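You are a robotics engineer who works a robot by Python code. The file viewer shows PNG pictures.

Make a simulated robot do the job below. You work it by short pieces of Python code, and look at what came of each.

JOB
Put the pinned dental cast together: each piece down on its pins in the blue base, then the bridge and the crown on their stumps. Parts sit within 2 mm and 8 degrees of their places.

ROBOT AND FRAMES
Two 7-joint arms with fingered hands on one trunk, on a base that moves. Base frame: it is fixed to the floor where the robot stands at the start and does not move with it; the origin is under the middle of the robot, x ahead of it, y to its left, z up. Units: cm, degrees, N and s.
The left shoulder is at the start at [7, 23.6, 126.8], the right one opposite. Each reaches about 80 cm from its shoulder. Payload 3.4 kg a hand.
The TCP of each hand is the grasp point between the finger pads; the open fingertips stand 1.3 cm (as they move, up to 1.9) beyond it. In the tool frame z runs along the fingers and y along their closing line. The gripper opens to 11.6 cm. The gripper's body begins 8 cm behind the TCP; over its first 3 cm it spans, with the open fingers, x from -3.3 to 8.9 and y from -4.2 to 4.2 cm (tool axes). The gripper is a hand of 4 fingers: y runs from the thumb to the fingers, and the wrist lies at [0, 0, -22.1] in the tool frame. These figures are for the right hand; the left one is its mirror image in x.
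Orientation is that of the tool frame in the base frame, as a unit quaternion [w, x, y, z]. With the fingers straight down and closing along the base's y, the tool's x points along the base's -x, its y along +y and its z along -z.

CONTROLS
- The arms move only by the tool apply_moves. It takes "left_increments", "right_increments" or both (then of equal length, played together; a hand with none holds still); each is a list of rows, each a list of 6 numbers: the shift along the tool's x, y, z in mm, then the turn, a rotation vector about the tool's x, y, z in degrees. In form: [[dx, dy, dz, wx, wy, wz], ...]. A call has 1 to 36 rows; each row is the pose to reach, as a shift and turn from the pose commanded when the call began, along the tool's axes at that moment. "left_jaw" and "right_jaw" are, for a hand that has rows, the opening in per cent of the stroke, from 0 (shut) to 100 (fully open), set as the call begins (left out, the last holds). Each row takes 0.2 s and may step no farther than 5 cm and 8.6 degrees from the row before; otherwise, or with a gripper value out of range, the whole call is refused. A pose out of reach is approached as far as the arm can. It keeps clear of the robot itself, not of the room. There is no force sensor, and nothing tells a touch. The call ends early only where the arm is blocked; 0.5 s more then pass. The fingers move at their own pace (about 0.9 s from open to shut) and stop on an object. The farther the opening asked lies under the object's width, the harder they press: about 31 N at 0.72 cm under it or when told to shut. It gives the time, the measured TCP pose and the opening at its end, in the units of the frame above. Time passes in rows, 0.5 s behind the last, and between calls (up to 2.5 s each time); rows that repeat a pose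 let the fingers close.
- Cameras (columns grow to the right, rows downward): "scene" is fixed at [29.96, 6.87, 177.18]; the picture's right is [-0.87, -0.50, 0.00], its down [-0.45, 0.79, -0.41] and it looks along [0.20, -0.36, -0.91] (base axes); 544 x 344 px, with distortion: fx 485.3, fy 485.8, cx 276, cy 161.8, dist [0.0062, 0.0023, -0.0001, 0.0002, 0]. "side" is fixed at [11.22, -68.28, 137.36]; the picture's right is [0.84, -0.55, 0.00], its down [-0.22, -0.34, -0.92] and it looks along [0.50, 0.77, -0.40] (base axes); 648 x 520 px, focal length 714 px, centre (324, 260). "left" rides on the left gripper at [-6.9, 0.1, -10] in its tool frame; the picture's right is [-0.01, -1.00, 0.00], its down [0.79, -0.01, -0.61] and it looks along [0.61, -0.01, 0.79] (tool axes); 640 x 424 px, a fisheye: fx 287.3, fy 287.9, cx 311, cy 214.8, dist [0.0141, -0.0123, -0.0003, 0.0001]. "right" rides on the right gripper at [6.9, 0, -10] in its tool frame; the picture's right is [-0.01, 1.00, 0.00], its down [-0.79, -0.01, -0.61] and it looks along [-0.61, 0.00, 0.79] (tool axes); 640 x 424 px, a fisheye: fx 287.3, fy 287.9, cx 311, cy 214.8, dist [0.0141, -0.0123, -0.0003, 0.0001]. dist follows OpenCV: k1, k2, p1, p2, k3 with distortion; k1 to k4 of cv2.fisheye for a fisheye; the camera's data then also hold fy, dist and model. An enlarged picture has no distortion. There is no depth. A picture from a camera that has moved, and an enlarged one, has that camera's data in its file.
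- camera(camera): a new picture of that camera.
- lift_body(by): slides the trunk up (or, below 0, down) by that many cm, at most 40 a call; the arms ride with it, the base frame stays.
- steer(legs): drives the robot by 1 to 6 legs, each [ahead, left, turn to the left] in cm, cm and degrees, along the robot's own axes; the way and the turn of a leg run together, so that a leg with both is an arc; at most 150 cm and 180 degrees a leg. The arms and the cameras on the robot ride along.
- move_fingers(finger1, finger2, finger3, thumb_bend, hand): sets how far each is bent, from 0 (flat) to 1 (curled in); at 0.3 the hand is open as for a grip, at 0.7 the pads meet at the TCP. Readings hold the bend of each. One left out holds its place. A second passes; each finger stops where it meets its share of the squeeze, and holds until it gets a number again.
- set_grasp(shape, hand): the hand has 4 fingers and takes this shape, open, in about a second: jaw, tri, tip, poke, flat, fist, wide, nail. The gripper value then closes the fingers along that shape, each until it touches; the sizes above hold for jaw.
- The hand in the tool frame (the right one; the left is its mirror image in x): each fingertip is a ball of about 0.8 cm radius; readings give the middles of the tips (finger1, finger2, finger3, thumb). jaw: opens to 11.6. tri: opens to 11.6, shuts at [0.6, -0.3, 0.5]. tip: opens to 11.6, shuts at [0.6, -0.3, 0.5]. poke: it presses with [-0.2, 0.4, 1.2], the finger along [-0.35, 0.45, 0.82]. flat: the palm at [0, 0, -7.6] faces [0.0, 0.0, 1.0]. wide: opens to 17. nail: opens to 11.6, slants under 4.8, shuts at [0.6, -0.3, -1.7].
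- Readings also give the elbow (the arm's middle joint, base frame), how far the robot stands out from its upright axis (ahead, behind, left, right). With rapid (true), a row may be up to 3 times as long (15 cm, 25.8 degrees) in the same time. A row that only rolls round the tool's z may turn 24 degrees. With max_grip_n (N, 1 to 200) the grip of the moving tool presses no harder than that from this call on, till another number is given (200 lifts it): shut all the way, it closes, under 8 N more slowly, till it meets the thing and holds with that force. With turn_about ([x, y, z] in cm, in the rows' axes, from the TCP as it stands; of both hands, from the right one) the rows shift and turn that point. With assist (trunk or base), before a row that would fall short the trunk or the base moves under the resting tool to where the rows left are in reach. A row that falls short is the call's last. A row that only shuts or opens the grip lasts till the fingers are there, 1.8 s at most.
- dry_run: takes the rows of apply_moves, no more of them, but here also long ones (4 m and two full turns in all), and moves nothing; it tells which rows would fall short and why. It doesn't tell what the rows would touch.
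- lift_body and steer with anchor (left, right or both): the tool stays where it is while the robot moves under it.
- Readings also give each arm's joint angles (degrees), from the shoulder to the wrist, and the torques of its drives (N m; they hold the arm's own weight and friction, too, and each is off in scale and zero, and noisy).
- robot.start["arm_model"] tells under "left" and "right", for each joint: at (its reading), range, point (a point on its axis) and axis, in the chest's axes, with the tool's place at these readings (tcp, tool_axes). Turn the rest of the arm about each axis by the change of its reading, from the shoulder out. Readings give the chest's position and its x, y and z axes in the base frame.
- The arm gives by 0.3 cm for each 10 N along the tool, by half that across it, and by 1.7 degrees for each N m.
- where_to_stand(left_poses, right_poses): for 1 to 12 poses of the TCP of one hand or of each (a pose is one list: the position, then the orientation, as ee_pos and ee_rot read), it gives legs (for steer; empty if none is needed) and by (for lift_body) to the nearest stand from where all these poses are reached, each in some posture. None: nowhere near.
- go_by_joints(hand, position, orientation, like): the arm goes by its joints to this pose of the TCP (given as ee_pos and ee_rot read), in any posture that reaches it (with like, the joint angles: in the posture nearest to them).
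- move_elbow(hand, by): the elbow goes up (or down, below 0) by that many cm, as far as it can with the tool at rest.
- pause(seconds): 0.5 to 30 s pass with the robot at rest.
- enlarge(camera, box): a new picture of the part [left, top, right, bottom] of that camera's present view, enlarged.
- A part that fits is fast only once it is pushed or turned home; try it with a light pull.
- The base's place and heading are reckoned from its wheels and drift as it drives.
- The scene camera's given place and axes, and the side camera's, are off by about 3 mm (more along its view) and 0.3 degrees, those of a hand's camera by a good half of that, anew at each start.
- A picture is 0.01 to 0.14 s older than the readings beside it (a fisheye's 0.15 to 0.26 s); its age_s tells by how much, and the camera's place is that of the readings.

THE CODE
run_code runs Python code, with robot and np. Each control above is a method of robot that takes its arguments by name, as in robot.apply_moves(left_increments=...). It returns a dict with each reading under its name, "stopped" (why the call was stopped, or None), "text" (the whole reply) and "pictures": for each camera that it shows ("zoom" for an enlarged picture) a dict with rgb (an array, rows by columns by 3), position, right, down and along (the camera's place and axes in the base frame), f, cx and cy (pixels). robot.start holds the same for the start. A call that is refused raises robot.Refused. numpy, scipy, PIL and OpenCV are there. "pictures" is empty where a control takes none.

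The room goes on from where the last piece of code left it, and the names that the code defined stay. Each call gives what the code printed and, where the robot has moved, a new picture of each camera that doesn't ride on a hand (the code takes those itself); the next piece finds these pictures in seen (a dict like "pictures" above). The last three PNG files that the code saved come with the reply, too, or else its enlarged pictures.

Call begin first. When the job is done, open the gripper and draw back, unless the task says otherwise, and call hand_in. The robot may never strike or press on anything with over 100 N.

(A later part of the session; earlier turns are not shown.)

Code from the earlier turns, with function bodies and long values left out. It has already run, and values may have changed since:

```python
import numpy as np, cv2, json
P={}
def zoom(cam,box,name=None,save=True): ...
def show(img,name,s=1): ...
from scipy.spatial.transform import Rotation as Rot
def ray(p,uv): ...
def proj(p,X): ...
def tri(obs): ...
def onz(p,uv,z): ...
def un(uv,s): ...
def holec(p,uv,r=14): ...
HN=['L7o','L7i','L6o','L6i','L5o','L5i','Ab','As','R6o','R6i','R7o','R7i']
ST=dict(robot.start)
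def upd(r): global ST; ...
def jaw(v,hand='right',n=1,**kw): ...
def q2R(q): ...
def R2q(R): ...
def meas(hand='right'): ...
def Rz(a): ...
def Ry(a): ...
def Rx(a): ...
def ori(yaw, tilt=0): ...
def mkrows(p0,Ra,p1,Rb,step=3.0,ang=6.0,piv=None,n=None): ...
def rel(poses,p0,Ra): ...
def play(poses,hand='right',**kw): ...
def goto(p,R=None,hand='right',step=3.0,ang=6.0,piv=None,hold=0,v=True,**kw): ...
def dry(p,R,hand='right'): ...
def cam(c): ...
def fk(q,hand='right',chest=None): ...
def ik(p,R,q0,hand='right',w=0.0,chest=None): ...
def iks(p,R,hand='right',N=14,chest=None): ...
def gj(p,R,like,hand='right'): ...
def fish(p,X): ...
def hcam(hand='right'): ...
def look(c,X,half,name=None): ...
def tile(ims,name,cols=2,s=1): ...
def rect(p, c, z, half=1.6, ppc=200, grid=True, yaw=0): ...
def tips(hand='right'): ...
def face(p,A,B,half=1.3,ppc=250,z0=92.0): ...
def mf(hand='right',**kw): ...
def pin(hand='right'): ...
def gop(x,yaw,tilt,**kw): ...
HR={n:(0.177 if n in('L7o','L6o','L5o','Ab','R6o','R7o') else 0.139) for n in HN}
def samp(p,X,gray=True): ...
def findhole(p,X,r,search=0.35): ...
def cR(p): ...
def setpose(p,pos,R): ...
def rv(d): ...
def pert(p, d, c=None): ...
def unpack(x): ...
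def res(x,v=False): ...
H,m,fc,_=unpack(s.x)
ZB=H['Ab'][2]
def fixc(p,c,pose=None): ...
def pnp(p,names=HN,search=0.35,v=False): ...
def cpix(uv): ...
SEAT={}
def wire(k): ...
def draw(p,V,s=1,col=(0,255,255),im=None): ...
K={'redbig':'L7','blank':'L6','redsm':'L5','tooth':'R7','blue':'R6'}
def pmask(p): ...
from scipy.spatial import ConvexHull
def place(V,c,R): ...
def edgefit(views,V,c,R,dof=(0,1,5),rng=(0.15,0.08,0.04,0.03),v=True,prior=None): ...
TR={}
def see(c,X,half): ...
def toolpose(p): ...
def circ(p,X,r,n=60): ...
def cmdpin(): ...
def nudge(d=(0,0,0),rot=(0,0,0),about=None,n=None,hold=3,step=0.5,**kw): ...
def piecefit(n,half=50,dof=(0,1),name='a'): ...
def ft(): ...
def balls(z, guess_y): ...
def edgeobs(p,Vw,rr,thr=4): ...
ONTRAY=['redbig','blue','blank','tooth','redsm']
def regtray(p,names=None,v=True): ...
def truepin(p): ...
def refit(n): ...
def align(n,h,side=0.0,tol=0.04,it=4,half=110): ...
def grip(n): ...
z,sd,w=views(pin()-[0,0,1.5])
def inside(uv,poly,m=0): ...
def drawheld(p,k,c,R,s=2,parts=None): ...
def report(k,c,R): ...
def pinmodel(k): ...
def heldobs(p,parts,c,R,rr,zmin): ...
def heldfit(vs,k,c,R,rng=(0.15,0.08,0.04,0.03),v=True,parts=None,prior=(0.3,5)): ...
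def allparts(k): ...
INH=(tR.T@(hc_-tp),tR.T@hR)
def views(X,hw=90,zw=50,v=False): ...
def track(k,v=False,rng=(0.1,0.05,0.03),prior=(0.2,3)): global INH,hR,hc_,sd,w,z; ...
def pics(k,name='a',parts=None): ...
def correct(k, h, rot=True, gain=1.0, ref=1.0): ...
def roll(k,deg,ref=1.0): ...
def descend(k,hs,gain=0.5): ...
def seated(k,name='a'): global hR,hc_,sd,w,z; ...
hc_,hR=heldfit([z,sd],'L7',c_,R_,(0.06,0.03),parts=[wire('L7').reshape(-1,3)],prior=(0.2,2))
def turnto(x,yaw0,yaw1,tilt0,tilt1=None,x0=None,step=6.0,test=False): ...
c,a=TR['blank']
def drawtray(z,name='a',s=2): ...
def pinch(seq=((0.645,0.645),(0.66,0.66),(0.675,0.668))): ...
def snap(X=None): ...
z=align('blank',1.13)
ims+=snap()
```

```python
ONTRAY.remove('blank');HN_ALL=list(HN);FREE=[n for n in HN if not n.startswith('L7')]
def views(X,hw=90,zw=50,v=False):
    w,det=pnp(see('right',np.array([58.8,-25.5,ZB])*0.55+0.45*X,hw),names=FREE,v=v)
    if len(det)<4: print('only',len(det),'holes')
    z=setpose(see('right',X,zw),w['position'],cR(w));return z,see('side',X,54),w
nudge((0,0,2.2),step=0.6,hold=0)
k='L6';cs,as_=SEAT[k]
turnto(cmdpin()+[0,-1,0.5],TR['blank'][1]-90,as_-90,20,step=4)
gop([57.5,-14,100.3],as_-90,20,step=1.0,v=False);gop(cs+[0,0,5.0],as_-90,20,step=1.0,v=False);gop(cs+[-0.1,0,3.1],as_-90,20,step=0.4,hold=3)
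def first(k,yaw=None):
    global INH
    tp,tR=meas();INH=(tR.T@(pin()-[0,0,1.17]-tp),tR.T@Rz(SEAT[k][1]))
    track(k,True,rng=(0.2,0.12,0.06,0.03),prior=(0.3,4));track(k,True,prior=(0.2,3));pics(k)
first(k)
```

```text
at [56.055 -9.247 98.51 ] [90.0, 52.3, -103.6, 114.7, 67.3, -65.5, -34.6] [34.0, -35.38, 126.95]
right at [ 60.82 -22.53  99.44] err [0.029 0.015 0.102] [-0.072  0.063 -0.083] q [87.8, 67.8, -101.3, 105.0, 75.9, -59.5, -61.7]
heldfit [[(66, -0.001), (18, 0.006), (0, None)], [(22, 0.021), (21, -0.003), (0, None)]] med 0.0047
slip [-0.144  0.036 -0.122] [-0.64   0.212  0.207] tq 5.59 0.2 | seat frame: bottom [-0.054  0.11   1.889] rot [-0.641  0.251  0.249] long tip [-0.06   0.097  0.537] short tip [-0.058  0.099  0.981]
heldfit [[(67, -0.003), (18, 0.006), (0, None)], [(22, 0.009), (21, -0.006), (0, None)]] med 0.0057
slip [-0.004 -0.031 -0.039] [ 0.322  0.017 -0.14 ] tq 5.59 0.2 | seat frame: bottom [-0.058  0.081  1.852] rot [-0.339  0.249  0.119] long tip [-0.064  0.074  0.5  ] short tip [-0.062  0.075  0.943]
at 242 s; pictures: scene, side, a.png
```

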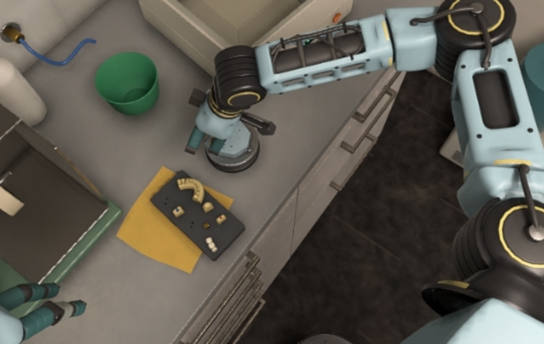

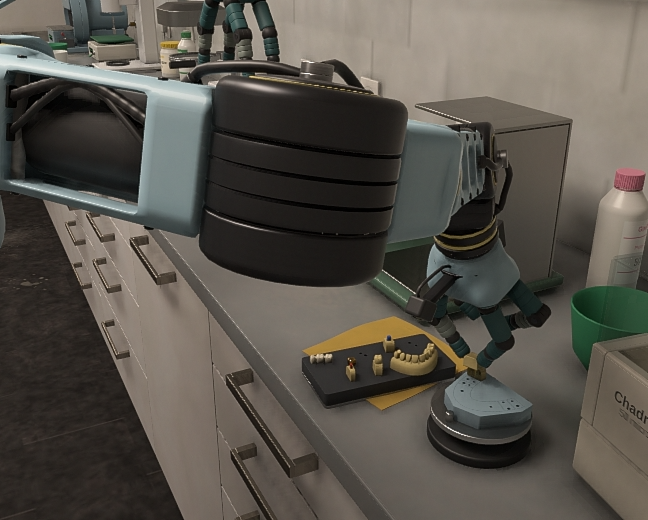

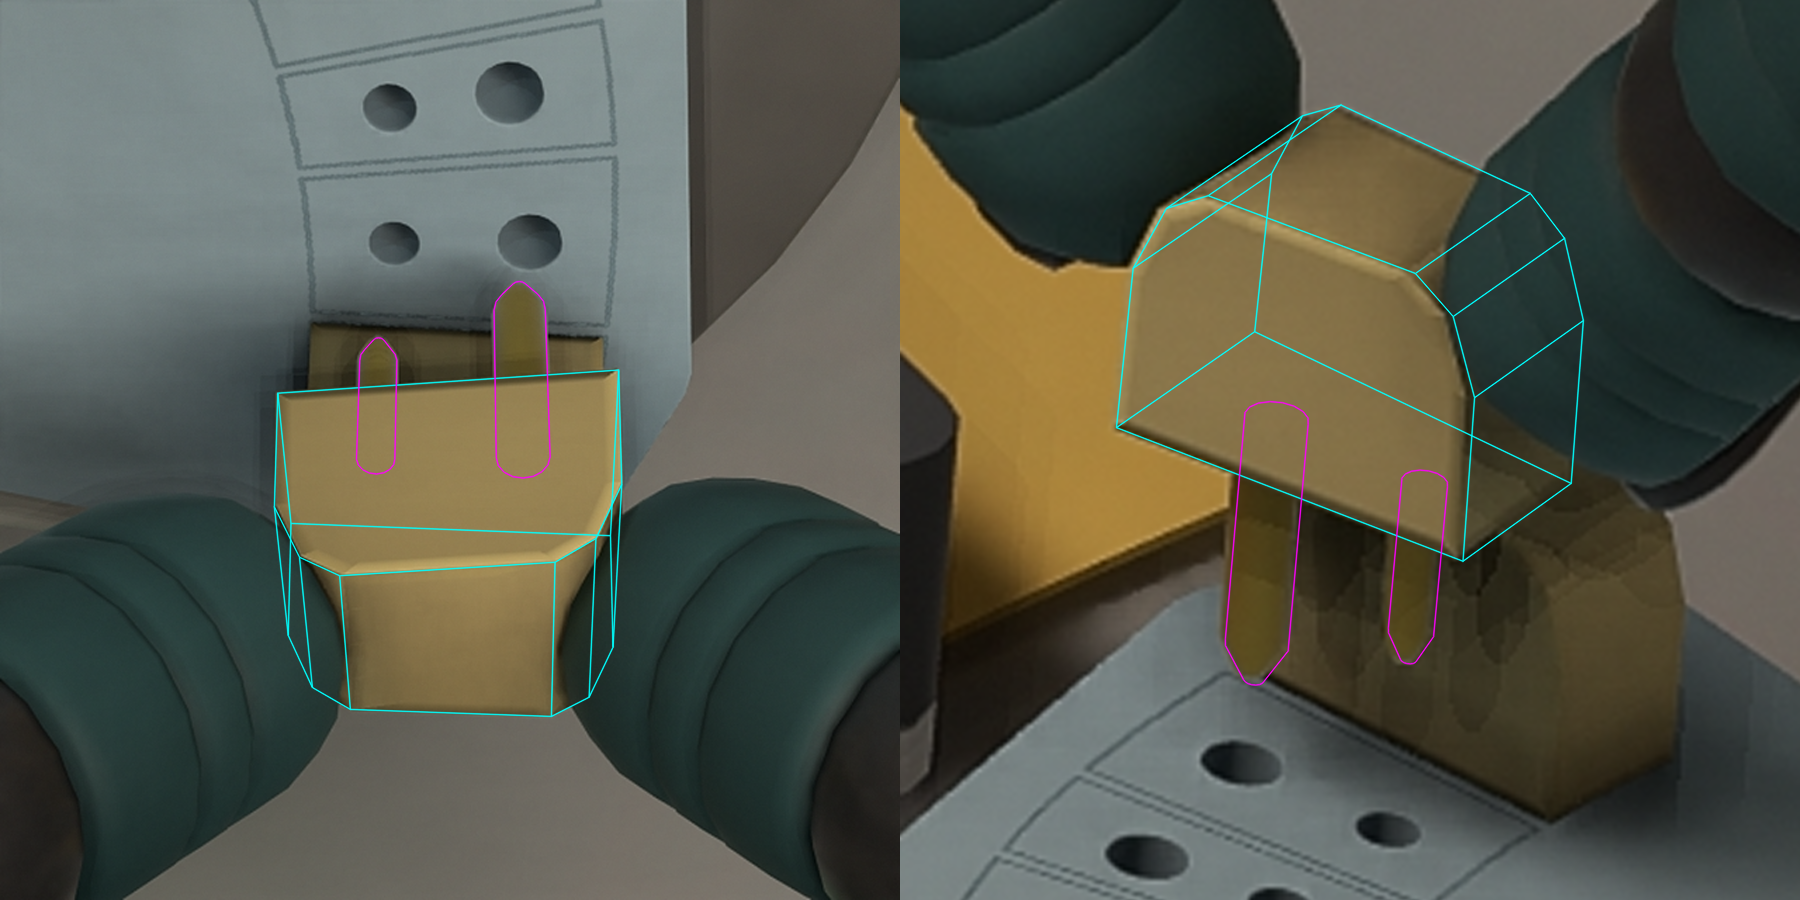

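```python
def calib(k,yaw,tilt,spots,h=2.95):
    global INH
    L=[]
    for x in spots:
        gop([x[0],x[1],ZB+h],yaw,tilt,step=0.5,hold=3,v=False)
        track(k,True,rng=(0.12,0.06,0.03),prior=(0.3,4));L.append(INH)
    INH=(np.mean([l[0] for l in L],0),Rot.from_matrix([l[1] for l in L]).mean().as_matrix())
calib(k,as_-90,20,[(57.6,-24.0),(57.3,-25.6),(57.6,-26.2)]);pics(k)
```

```text
heldfit [[(73, 0.001), (27, 0.003), (15, -0.007)], [(32, -0.007), (44, -0.002), (30, -0.001)]] med 0.0052
slip [0.    0.028 0.026] [-0.477  0.143  0.041] tq 5.56 0.17 | seat frame: bottom [-0.798  1.907  1.725] rot [-0.812  0.388  0.114] long tip [-0.807  1.889  0.373] short tip [-0.804  1.893  0.818]
heldfit [[(91, -0.003), (27, 0.003), (16, -0.01)], [(57, -0.0), (46, 0.001), (31, 0.001)]] med 0.0043
slip [-0.004 -0.017 -0.018] [ 0.279 -0.032 -0.293] tq 5.54 0.18 | seat frame: bottom [-2.241  2.568  1.649] rot [-0.524  0.341 -0.134] long tip [-2.249  2.555  0.297] short tip [-2.246  2.561  0.742]
heldfit [[(91, -0.001), (27, 0.005), (16, -0.008)], [(67, 0.001), (46, 0.001), (31, 0.004)]] med 0.0039
slip [0.001 0.019 0.019] [-0.104 -0.052  0.175] tq 5.59 0.21 | seat frame: bottom [-2.879  2.413  1.677] rot [-0.617  0.287  0.027] long tip [-2.885  2.399  0.325] short tip [-2.883  2.403  0.769]
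at 246 s; pictures: scene, side, a.png
```

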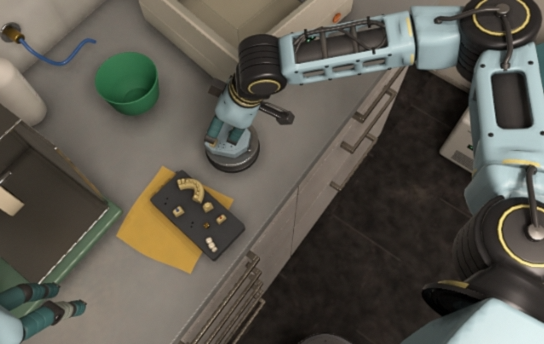

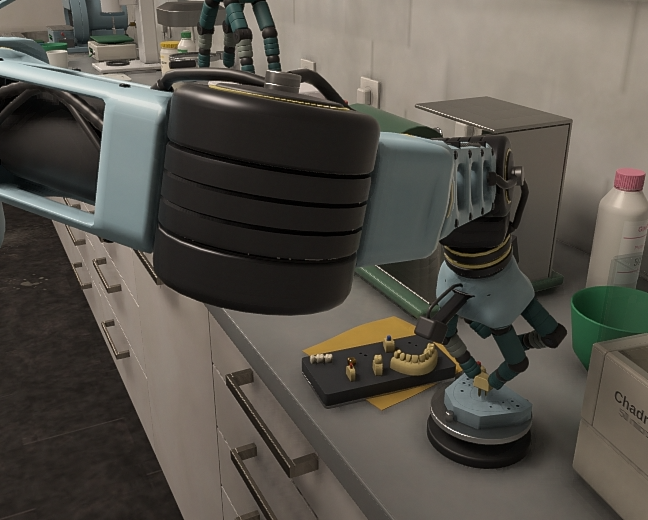

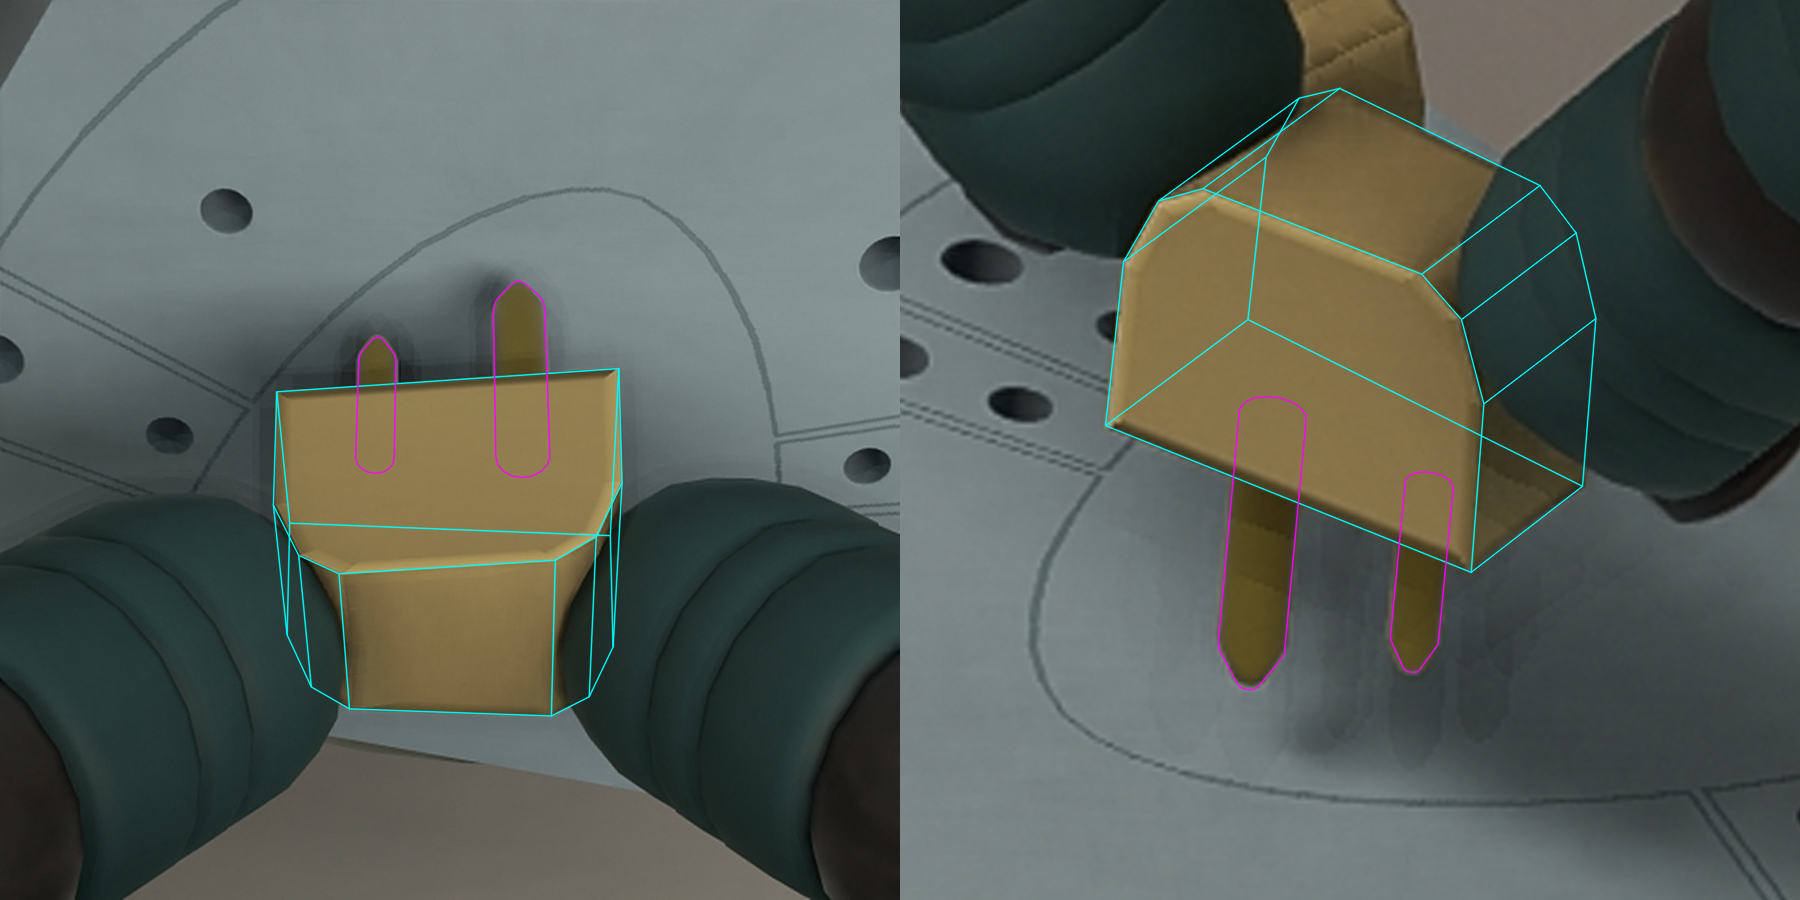

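```python
def track2(k,prior=(0.025,0.5),parts=None):
    global z,sd,w,hc_,hR,SLIP
    tp,tR=meas();z,sd,w=views(tp+tR@INH[0]+[0,0,.1]);tp,tR=toolpose(z)
    c0,R0_=tp+tR@INH[0],tR@INH[1];hc_,hR=heldfit([z,sd],k,c0,R0_,(0.12,0.06,0.03),False,prior=prior,parts=parts)
    S=Rz(SEAT[k][1]);SLIP=(S.T@(hc_-c0),np.degrees(Rot.from_matrix(S.T@hR@R0_.T@S).as_rotvec()))
    print('slip',SLIP[0].round(2),SLIP[1].round(1),'tq',ST['right_joint torques'][2],ST['right_joint torques'][5],end=' | ');return report(k,hc_,hR)
def correct(k,h,rot=True,gain=1.0,ref=1.0,side=0.0,step=0.15):
    cs,a=SEAT[k];S=Rz(a);r=np.degrees(Rot.from_matrix(S@hR.T).as_rotvec()) if rot else np.zeros(3)
    X=hc_+hR@[0,0,-ref];d=cs+S@[0,side,h-ref]-X;d[:2]*=gain
    nudge(d,r,about=cmdpin()+(X-truepin(z)),step=step)
def settle(k,h,side,tol=0.035,it=5):
    for i in range(it):
        correct(k,h,rot=False,gain=0.7,side=side);b,e,dt=track2(k)
        if abs(dt[0,0])<tol*1.3 and abs(dt[0,1]-side)<tol and abs(b[2]-h)<0.08: return True
    return False
def descend(k,hs,gain=0.5,side=0.0):
    for h in hs:
        correct(k,h,rot=False,gain=gain,ref=min(0.9,max(h,0.2)),side=side);b,e,dt=track2(k)
        if np.linalg.norm(SLIP[0])>0.08 or np.linalg.norm(SLIP[1])>2.5 or b[2]-h>0.13: print('** check');return False
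    return True
gop([57.8,-23.3,ZB+3.2],as_-90,20,step=0.6,v=False,hold=3);track2(k)
correct(k,1.8,side=0.15,step=0.3);track2(k)
print(settle(k,1.5,0.03));pics(k)
```

```text
slip [0.   0.03 0.  ] [-0.4 -0.   0.1] tq 5.37 0.27 | seat frame: bottom [-0.108  1.559  1.94 ] rot [-1.025  0.369  0.061] long tip [-0.117  1.535  0.588] short tip [-0.114  1.542  1.033]
slip [-0.    0.   -0.01] [ 0.1 -0.  -0. ] tq 5.6 0.22 | seat frame: bottom [-0.001  0.134  1.756] rot [ 0.162 -0.073 -0.022] long tip [0.001 0.138 0.407] short tip [0.    0.137 0.846]
slip [-0.    0.   -0.01] [ 0.2 -0.1 -0. ] tq 5.56 0.19 | seat frame: bottom [-0.032  0.083  1.513] rot [ 0.656 -0.121 -0.029] long tip [-0.029  0.098  0.164] short tip [-0.03   0.093  0.603]
slip [-0.    0.   -0.01] [ 0.2 -0.  -0.1] tq 5.59 0.19 | seat frame: bottom [-0.031  0.079  1.519] rot [ 0.677 -0.098 -0.042] long tip [-0.029  0.095  0.17 ] short tip [-0.029  0.09   0.609]
slip [0.   0.02 0.01] [ 0.3 -0.   0.2] tq 5.59 0.18 | seat frame: bottom [-0.034  0.028  1.549] rot [ 0.795 -0.126  0.164] long tip [-0.031  0.048  0.2  ] short tip [-0.032  0.039  0.638]
True
at 252 s; pictures: scene, side, a.png
```

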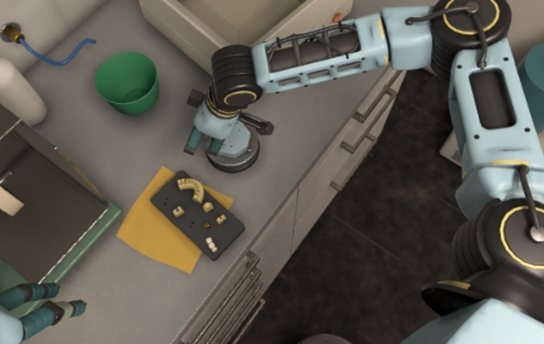

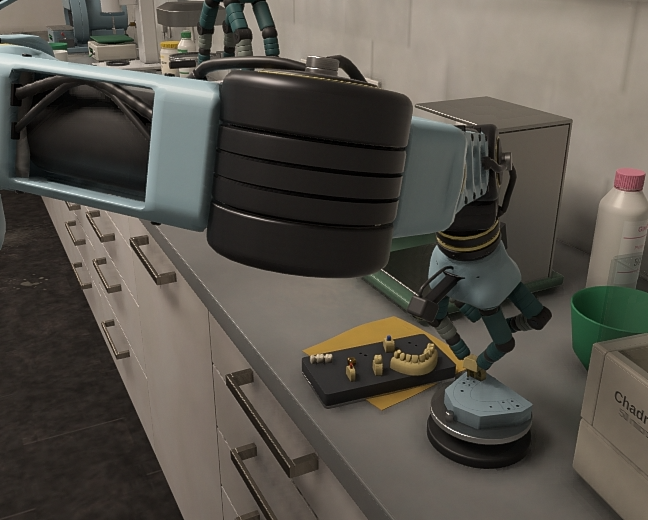

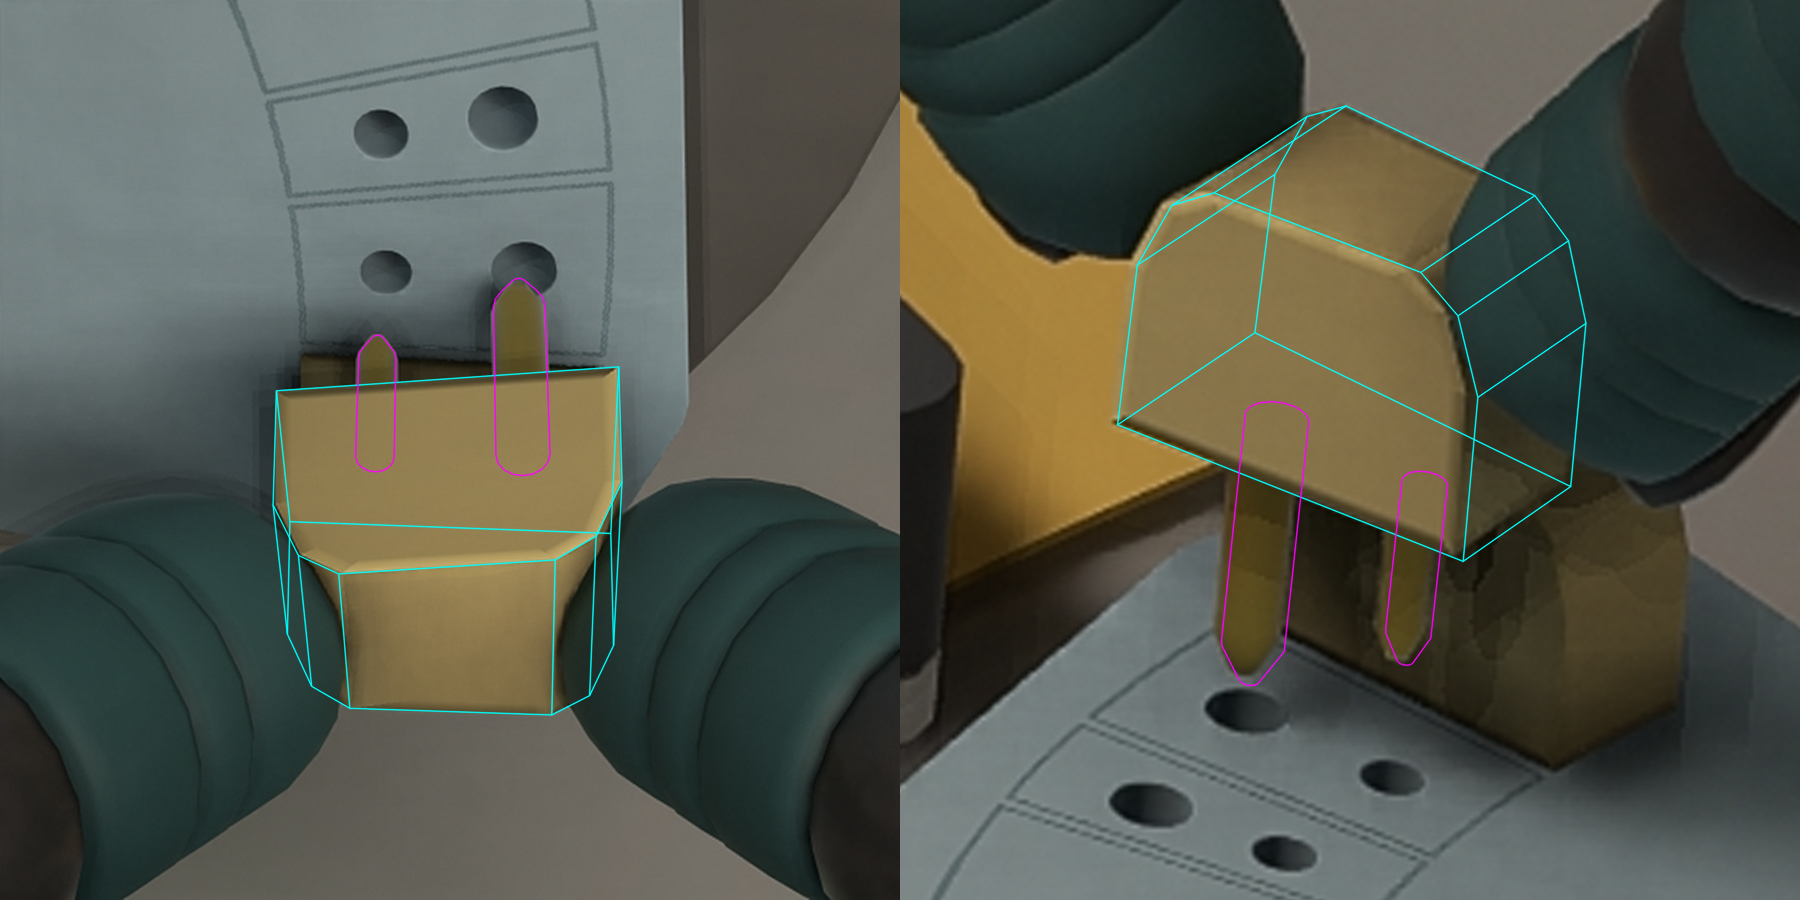

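```python
def heldobs(p,parts,c,R,rr,zmin):
    obs=[];hh,ww=p['rgb'].shape[:2];im=cv2.GaussianBlur(p['rgb'].astype(np.float32),(0,0),0.6)
    ppc=p['f']/((c-p['position'])@p['along']);polys=[]
    for V in parts:
        uv=proj(p,place(V,c,R));polys.append(uv[ConvexHull(uv).vertices])
    for j,V in enumerate(parts):
        uv=proj(p,place(V,c,R));hv=ConvexHull(uv).vertices;cen=uv.mean(0);ispin=V[:,2].min()<-0.5
        for a,b in zip(hv,np.roll(hv,-1)):
            L=np.linalg.norm(uv[b]-uv[a]);nn=(uv[b]-uv[a])[::-1]*[1,-1]/L
            if nn@(uv[a]-cen)<0: nn=-nn
            m=max(1,int(L/ppc/0.04))
            for t in (np.arange(m)+.5)/m:
                X=V[a]*(1-t)+V[b]*t;Xw=R@X+c;u=proj(p,Xw)
                if Xw[2]<zmin or not(rr*ppc+4<u[0]<ww-rr*ppc-4 and rr*ppc+4<u[1]<hh-rr*ppc-4): continue
                if any(inside(u,q,-0.03*ppc) for i,q in enumerate(polys) if i!=j): continue
                ss=np.arange(-rr*ppc-2,rr*ppc+2.01,0.25);q=(u+ss[:,None]*nn).astype(np.float32)[None]
                g=cv2.remap(im,q[...,0],q[...,1],cv2.INTER_CUBIC)[0]
                ch=lambda x:(x[...,0]-x[...,2])/(x.sum(-1)+15)
                y=ch(g);dy=-(y[6:]-y[:-6]);i=np.argmax(dy)
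                fing=(g[-1,1]-g[-1,0])/(g[-1].sum()+10)>0.06
                if dy[i]<0.025 or i==0 or i==len(dy)-1 or fing: continue
                if y[-1]>0.11:
                    if not(ispin and y[:i+1].max()>y[-1]+0.05): continue
                    obs.append((X,u+(ss[i+3]+0.5)*nn,nn/ppc,j,(a,b,t)));continue
                dg=np.linalg.norm(g[4:]-g[:-4],axis=1);k=i+1;lo,hi=max(0,k-3),min(len(dg),k+7);k=lo+np.argmax(dg[lo:hi])
                obs.append((X,u+ss[k+2]*nn,nn/ppc,j,(a,b,t)))
    return obs
def views(X,hw=100,zw=50,v=False):
    w,det=pnp(see('right',np.array([58.5,-25.5,ZB])*0.8+0.2*X,hw),names=FREE,v=v)
    if len(det)<len(FREE)-2: print('holes',list(det))
    z=setpose(see('right',X,zw),w['position'],cR(w));return z,see('side',X,54),w
print(pnp(w,FREE,v=True)[1].keys())
track2(k,prior=(0.06,0.5));print(pnp(w,FREE,v=True)[1].keys());track2(k,prior=(0.06,0.5));pics(k);show(w,'b')
```

```text
pnp 9 rms 0.03 [-0.     0.     0.     0.001  0.005  0.001]
dict_keys(['L6i', 'L5o', 'L5i', 'Ab', 'As', 'R6o', 'R6i', 'R7o', 'R7i'])
slip [0.   0.08 0.07] [ 0.1 -0.2  0.2] tq 5.59 0.18 | seat frame: bottom [-0.031  0.09   1.613] rot [ 0.504 -0.309  0.226] long tip [-0.024  0.104  0.265] short tip [-0.026  0.097  0.701]
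pnp 9 rms 0.015 [-0.    -0.     0.     0.001  0.005  0.001]
dict_keys(['L6i', 'L5o', 'L5i', 'Ab', 'As', 'R6o', 'R6i', 'R7o', 'R7i'])
slip [0.   0.08 0.07] [ 0.  -0.2  0.3] tq 5.59 0.18 | seat frame: bottom [-0.031  0.088  1.611] rot [ 0.474 -0.28   0.295] long tip [-0.024  0.101  0.263] short tip [-0.027  0.093  0.699]
at 252 s; pictures: a.png, b.png
```

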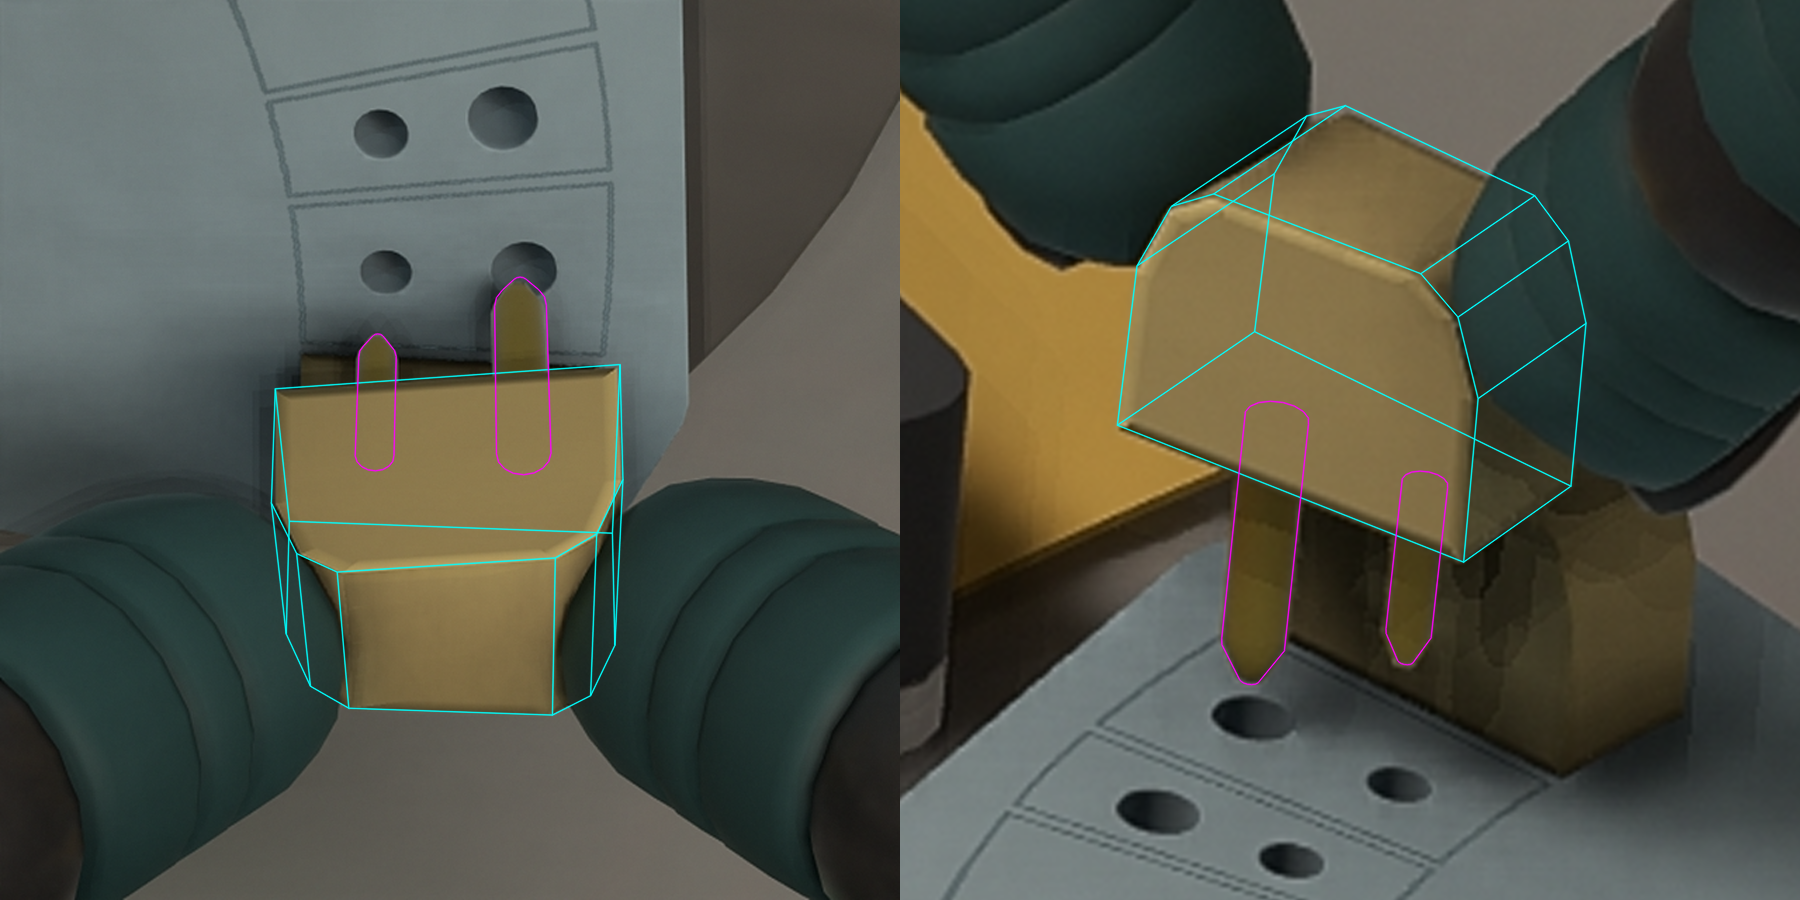

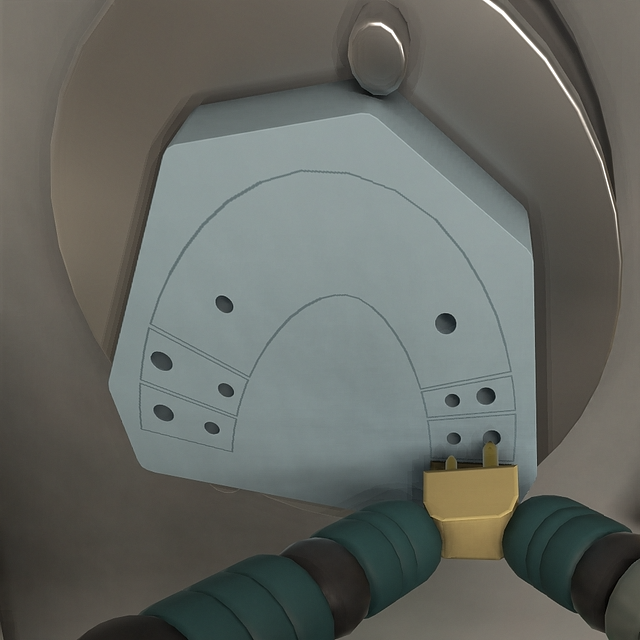

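```python
s2=see('side',[58.7,-25.5,ZB],54)
for p in(sd,s2):
    print([ (n,(onz(p,findhole(p,H[n],HR[n])[0],ZB)-H[n])[:2].round(3).tolist()) for n in FREE if findhole(p,H[n],HR[n])[1]])
    print({k_:v for k_,v in p.items() if k_ in('f','cx','cy','age_s')})
print([ (n,(onz(z,findhole(z,H[n],HR[n])[0],ZB)-H[n])[:2].round(3).tolist()) for n in FREE if 5<proj(z,H[n]).min() and proj(z,H[n]).max()<635 and findhole(z,H[n],HR[n])[1]])
upd(robot.pause(seconds=1));track2(k,prior=(0.06,0.5))
```

```text
[('L5o', [-0.003, -0.003]), ('L5i', [-0.002, -0.003]), ('Ab', [0.0, -0.003]), ('As', [-0.002, -0.001]), ('R6o', [-0.0, -0.002]), ('R6i', [-0.002, -0.002]), ('R7o', [-0.0, -0.003]), ('R7i', [-0.002, -0.003])]
{'f': 4286.1, 'cx': -564.0, 'cy': -382.0, 'age_s': 0.035}
[('L6i', [-0.005, -0.002]), ('L5o', [-0.003, -0.002]), ('L5i', [-0.002, -0.004]), ('Ab', [-0.0, -0.003]), ('As', [-0.002, -0.002]), ('R6o', [-0.0, -0.002]), ('R6i', [-0.002, -0.003]), ('R7o', [-0.0, -0.003]), ('R7i', [-0.001, -0.004])]
{'f': 4286.1, 'cx': -636.0, 'cy': -544.0, 'age_s': 0.035}
[('L6i', [0.001, 0.005]), ('L5o', [-0.0, 0.005]), ('L5i', [0.001, 0.005])]
slip [-0.  0. -0.] [0.  0.  0.1] tq 5.56 0.2 | seat frame: bottom [0.043 0.001 1.542] rot [ 0.456 -0.051  0.053] long tip [0.044 0.012 0.192] short tip [0.044 0.008 0.631]
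at 253 s; pictures: scene, side, 409_zoom.png, 410_zoom.png, 411_zoom.png
```

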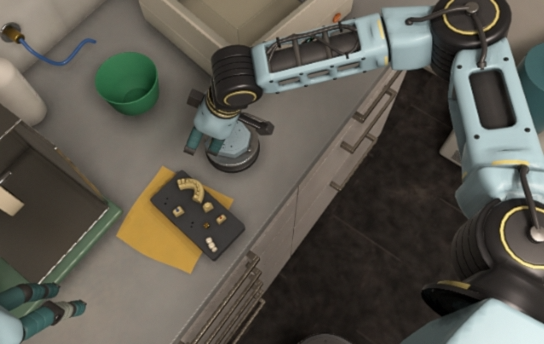

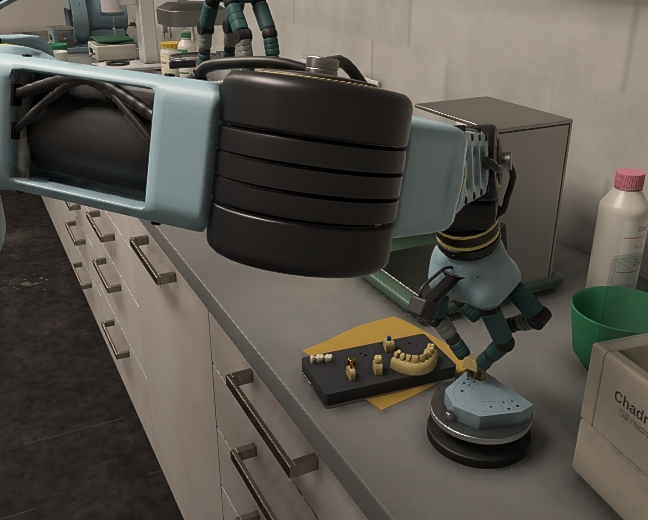

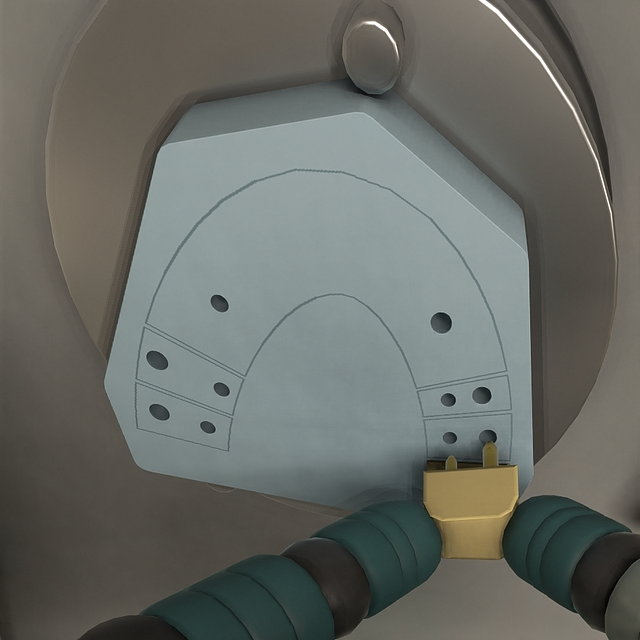

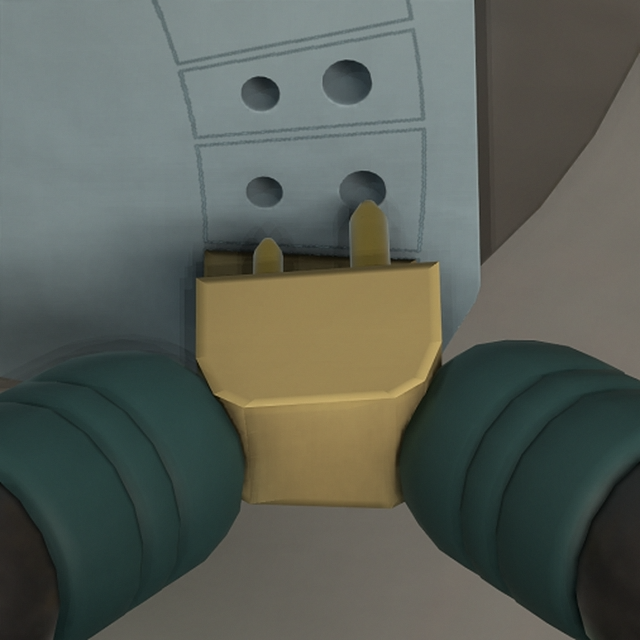

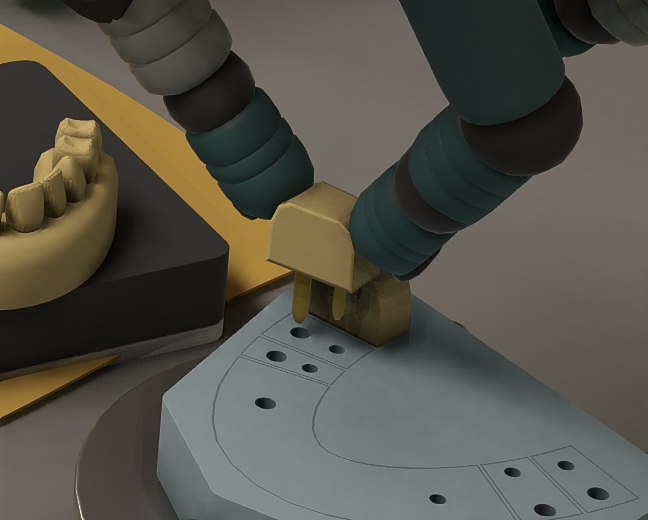

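```python
_t2=track2
def track2(k,prior=(0.04,0.5),parts=None):
    upd(robot.pause(seconds=0.8));return _t2(k,prior,parts)
ok=descend(k,[1.36,1.15,0.95,0.72,0.45,0.2],gain=0.5,side=0.02);pics(k)
```

```text
slip [-0.   -0.01 -0.02] [0.7 0.  0. ] tq 5.64 0.2 | seat frame: bottom [ 0.014 -0.058  1.273] rot [ 1.08  -0.049  0.007] long tip [ 0.015 -0.033 -0.076] short tip [ 0.015 -0.041  0.363]
slip [-0.   -0.   -0.02] [0.5 0.1 0.1] tq 5.59 0.2 | seat frame: bottom [0.015 0.007 1.129] rot [ 0.943 -0.045  0.068] long tip [ 0.016  0.03  -0.221] short tip [0.016 0.022 0.219]
slip [-0.   -0.02 -0.03] [0.1 0.1 0. ] tq 5.5 0.18 | seat frame: bottom [-0.022  0.016  0.923] rot [ 0.537 -0.025  0.036] long tip [-0.021  0.029 -0.427] short tip [-0.022  0.024  0.013]
slip [-0.01 -0.03 -0.04] [-0.1  0.2  0. ] tq 5.61 0.19 | seat frame: bottom [0.013 0.022 0.769] rot [0.353 0.092 0.026] long tip [ 0.01   0.031 -0.582] short tip [ 0.011  0.027 -0.141]
slip [-0.   -0.01 -0.02] [-0.1  0.  -0.1] tq 5.57 0.19 | seat frame: bottom [-0.026  0.017  0.518] rot [ 0.347 -0.068 -0.066] long tip [-0.025  0.025 -0.832] short tip [-0.025  0.023 -0.393]
slip [ 0.01 -0.   -0.01] [ 0.1 -0.1 -0.2] tq 5.56 0.15 | seat frame: bottom [-0.047 -0.     0.14 ] rot [ 0.478 -0.191 -0.219] long tip [-0.042  0.009 -1.209] short tip [-0.044  0.009 -0.771]
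at 265 s; pictures: scene, side, a.png
```

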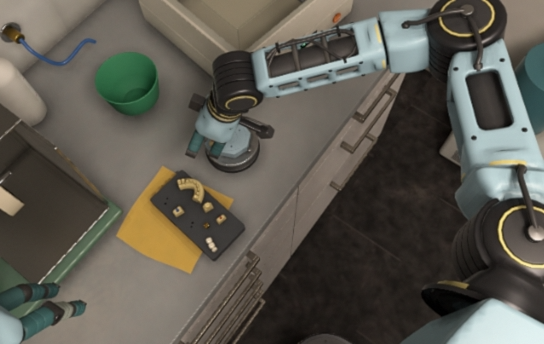

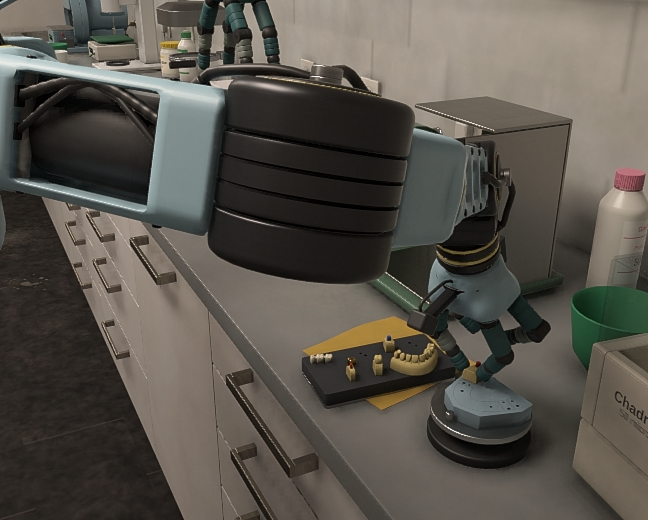

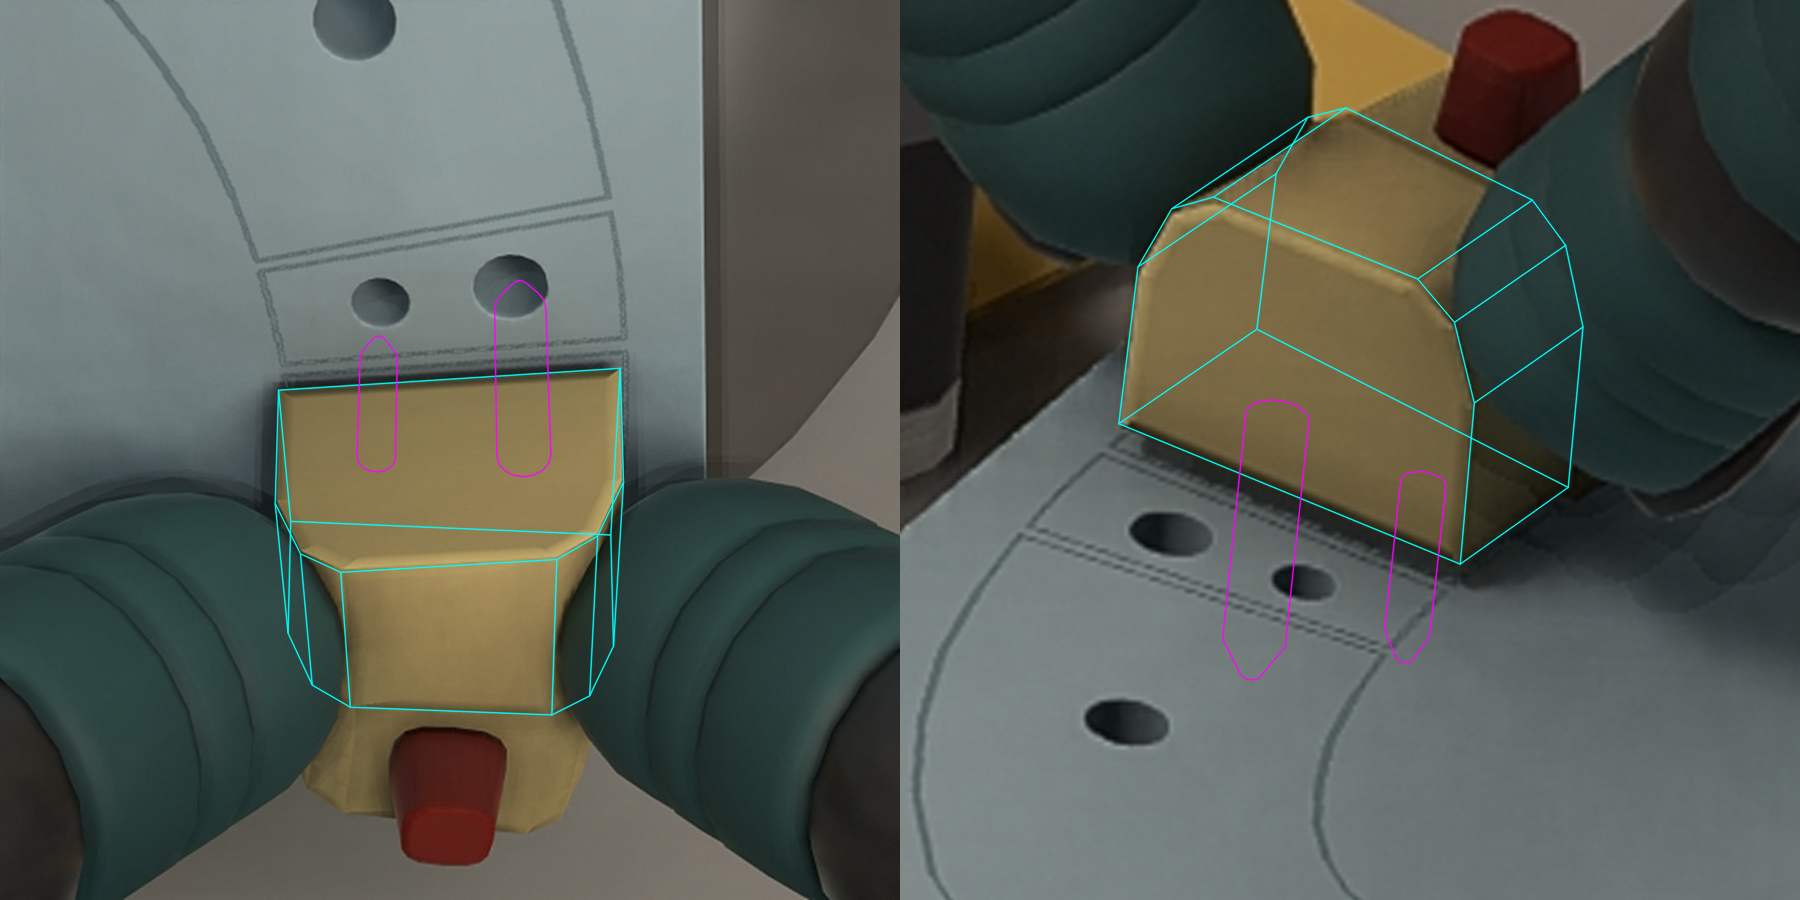

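```python
def finish(k,openb=0.625):
    descend(k,[-0.05],gain=0.3);b,e,dt=track2(k)
    if b[2]>0.04: nudge((0,0,-0.08));track2(k)
    nudge((0,0,0.04));mf(finger1=openb,thumb_bend=openb);upd(robot.pause(seconds=0.5));ft()
    nudge((0,0,2.4),step=0.3);upd(robot.pause(seconds=0.8))
    for n in list(FREE):
        if n.startswith(k): FREE.remove(n)
    seated(k)
finish('L6')
```

```text
slip [-0.01 -0.01 -0.01] [-0.2  0.   0. ] tq 5.42 0.22 | seat frame: bottom [-0.027 -0.024  0.008] rot [ 0.252 -0.073  0.041] long tip [-0.025 -0.018 -1.341] short tip [-0.026 -0.021 -0.902]
slip [-0.01 -0.01 -0.02] [-0.2  0.   0. ] tq 5.48 0.21 | seat frame: bottom [-0.027 -0.026  0.006] rot [ 0.263 -0.073  0.056] long tip [-0.026 -0.019 -1.343] short tip [-0.026 -0.022 -0.904]
{'finger1': 0.625, 'thumb_bend': 0.625} w 2.53 [[1.9, 2.01, 0.5], [-1.85, 1.91, -1.7], [-1.83, -1.93, -1.62], [1.95, -1.96, 0.44]] [0.62, 0.67, 0.67, 0.61]
tips [1.9, 2.01, 0.5] [1.95, -1.96, 0.44] pin [ 59.187 -22.833  96.499] err [-0.105 -0.016 -0.024] tq [9.84, 0.14, 5.54, 0.05, -0.1, 0.2, -0.04]
heldfit [[(99, -0.0)], [(59, 0.001)]] med 0.0032
seat frame: bottom [-0.035 -0.026  0.003] rot [-0.729  0.469 -0.105] long tip [-0.046 -0.044 -1.35 ] short tip [-0.042 -0.037 -0.904]
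at 273 s; pictures: scene, side, a.png
```

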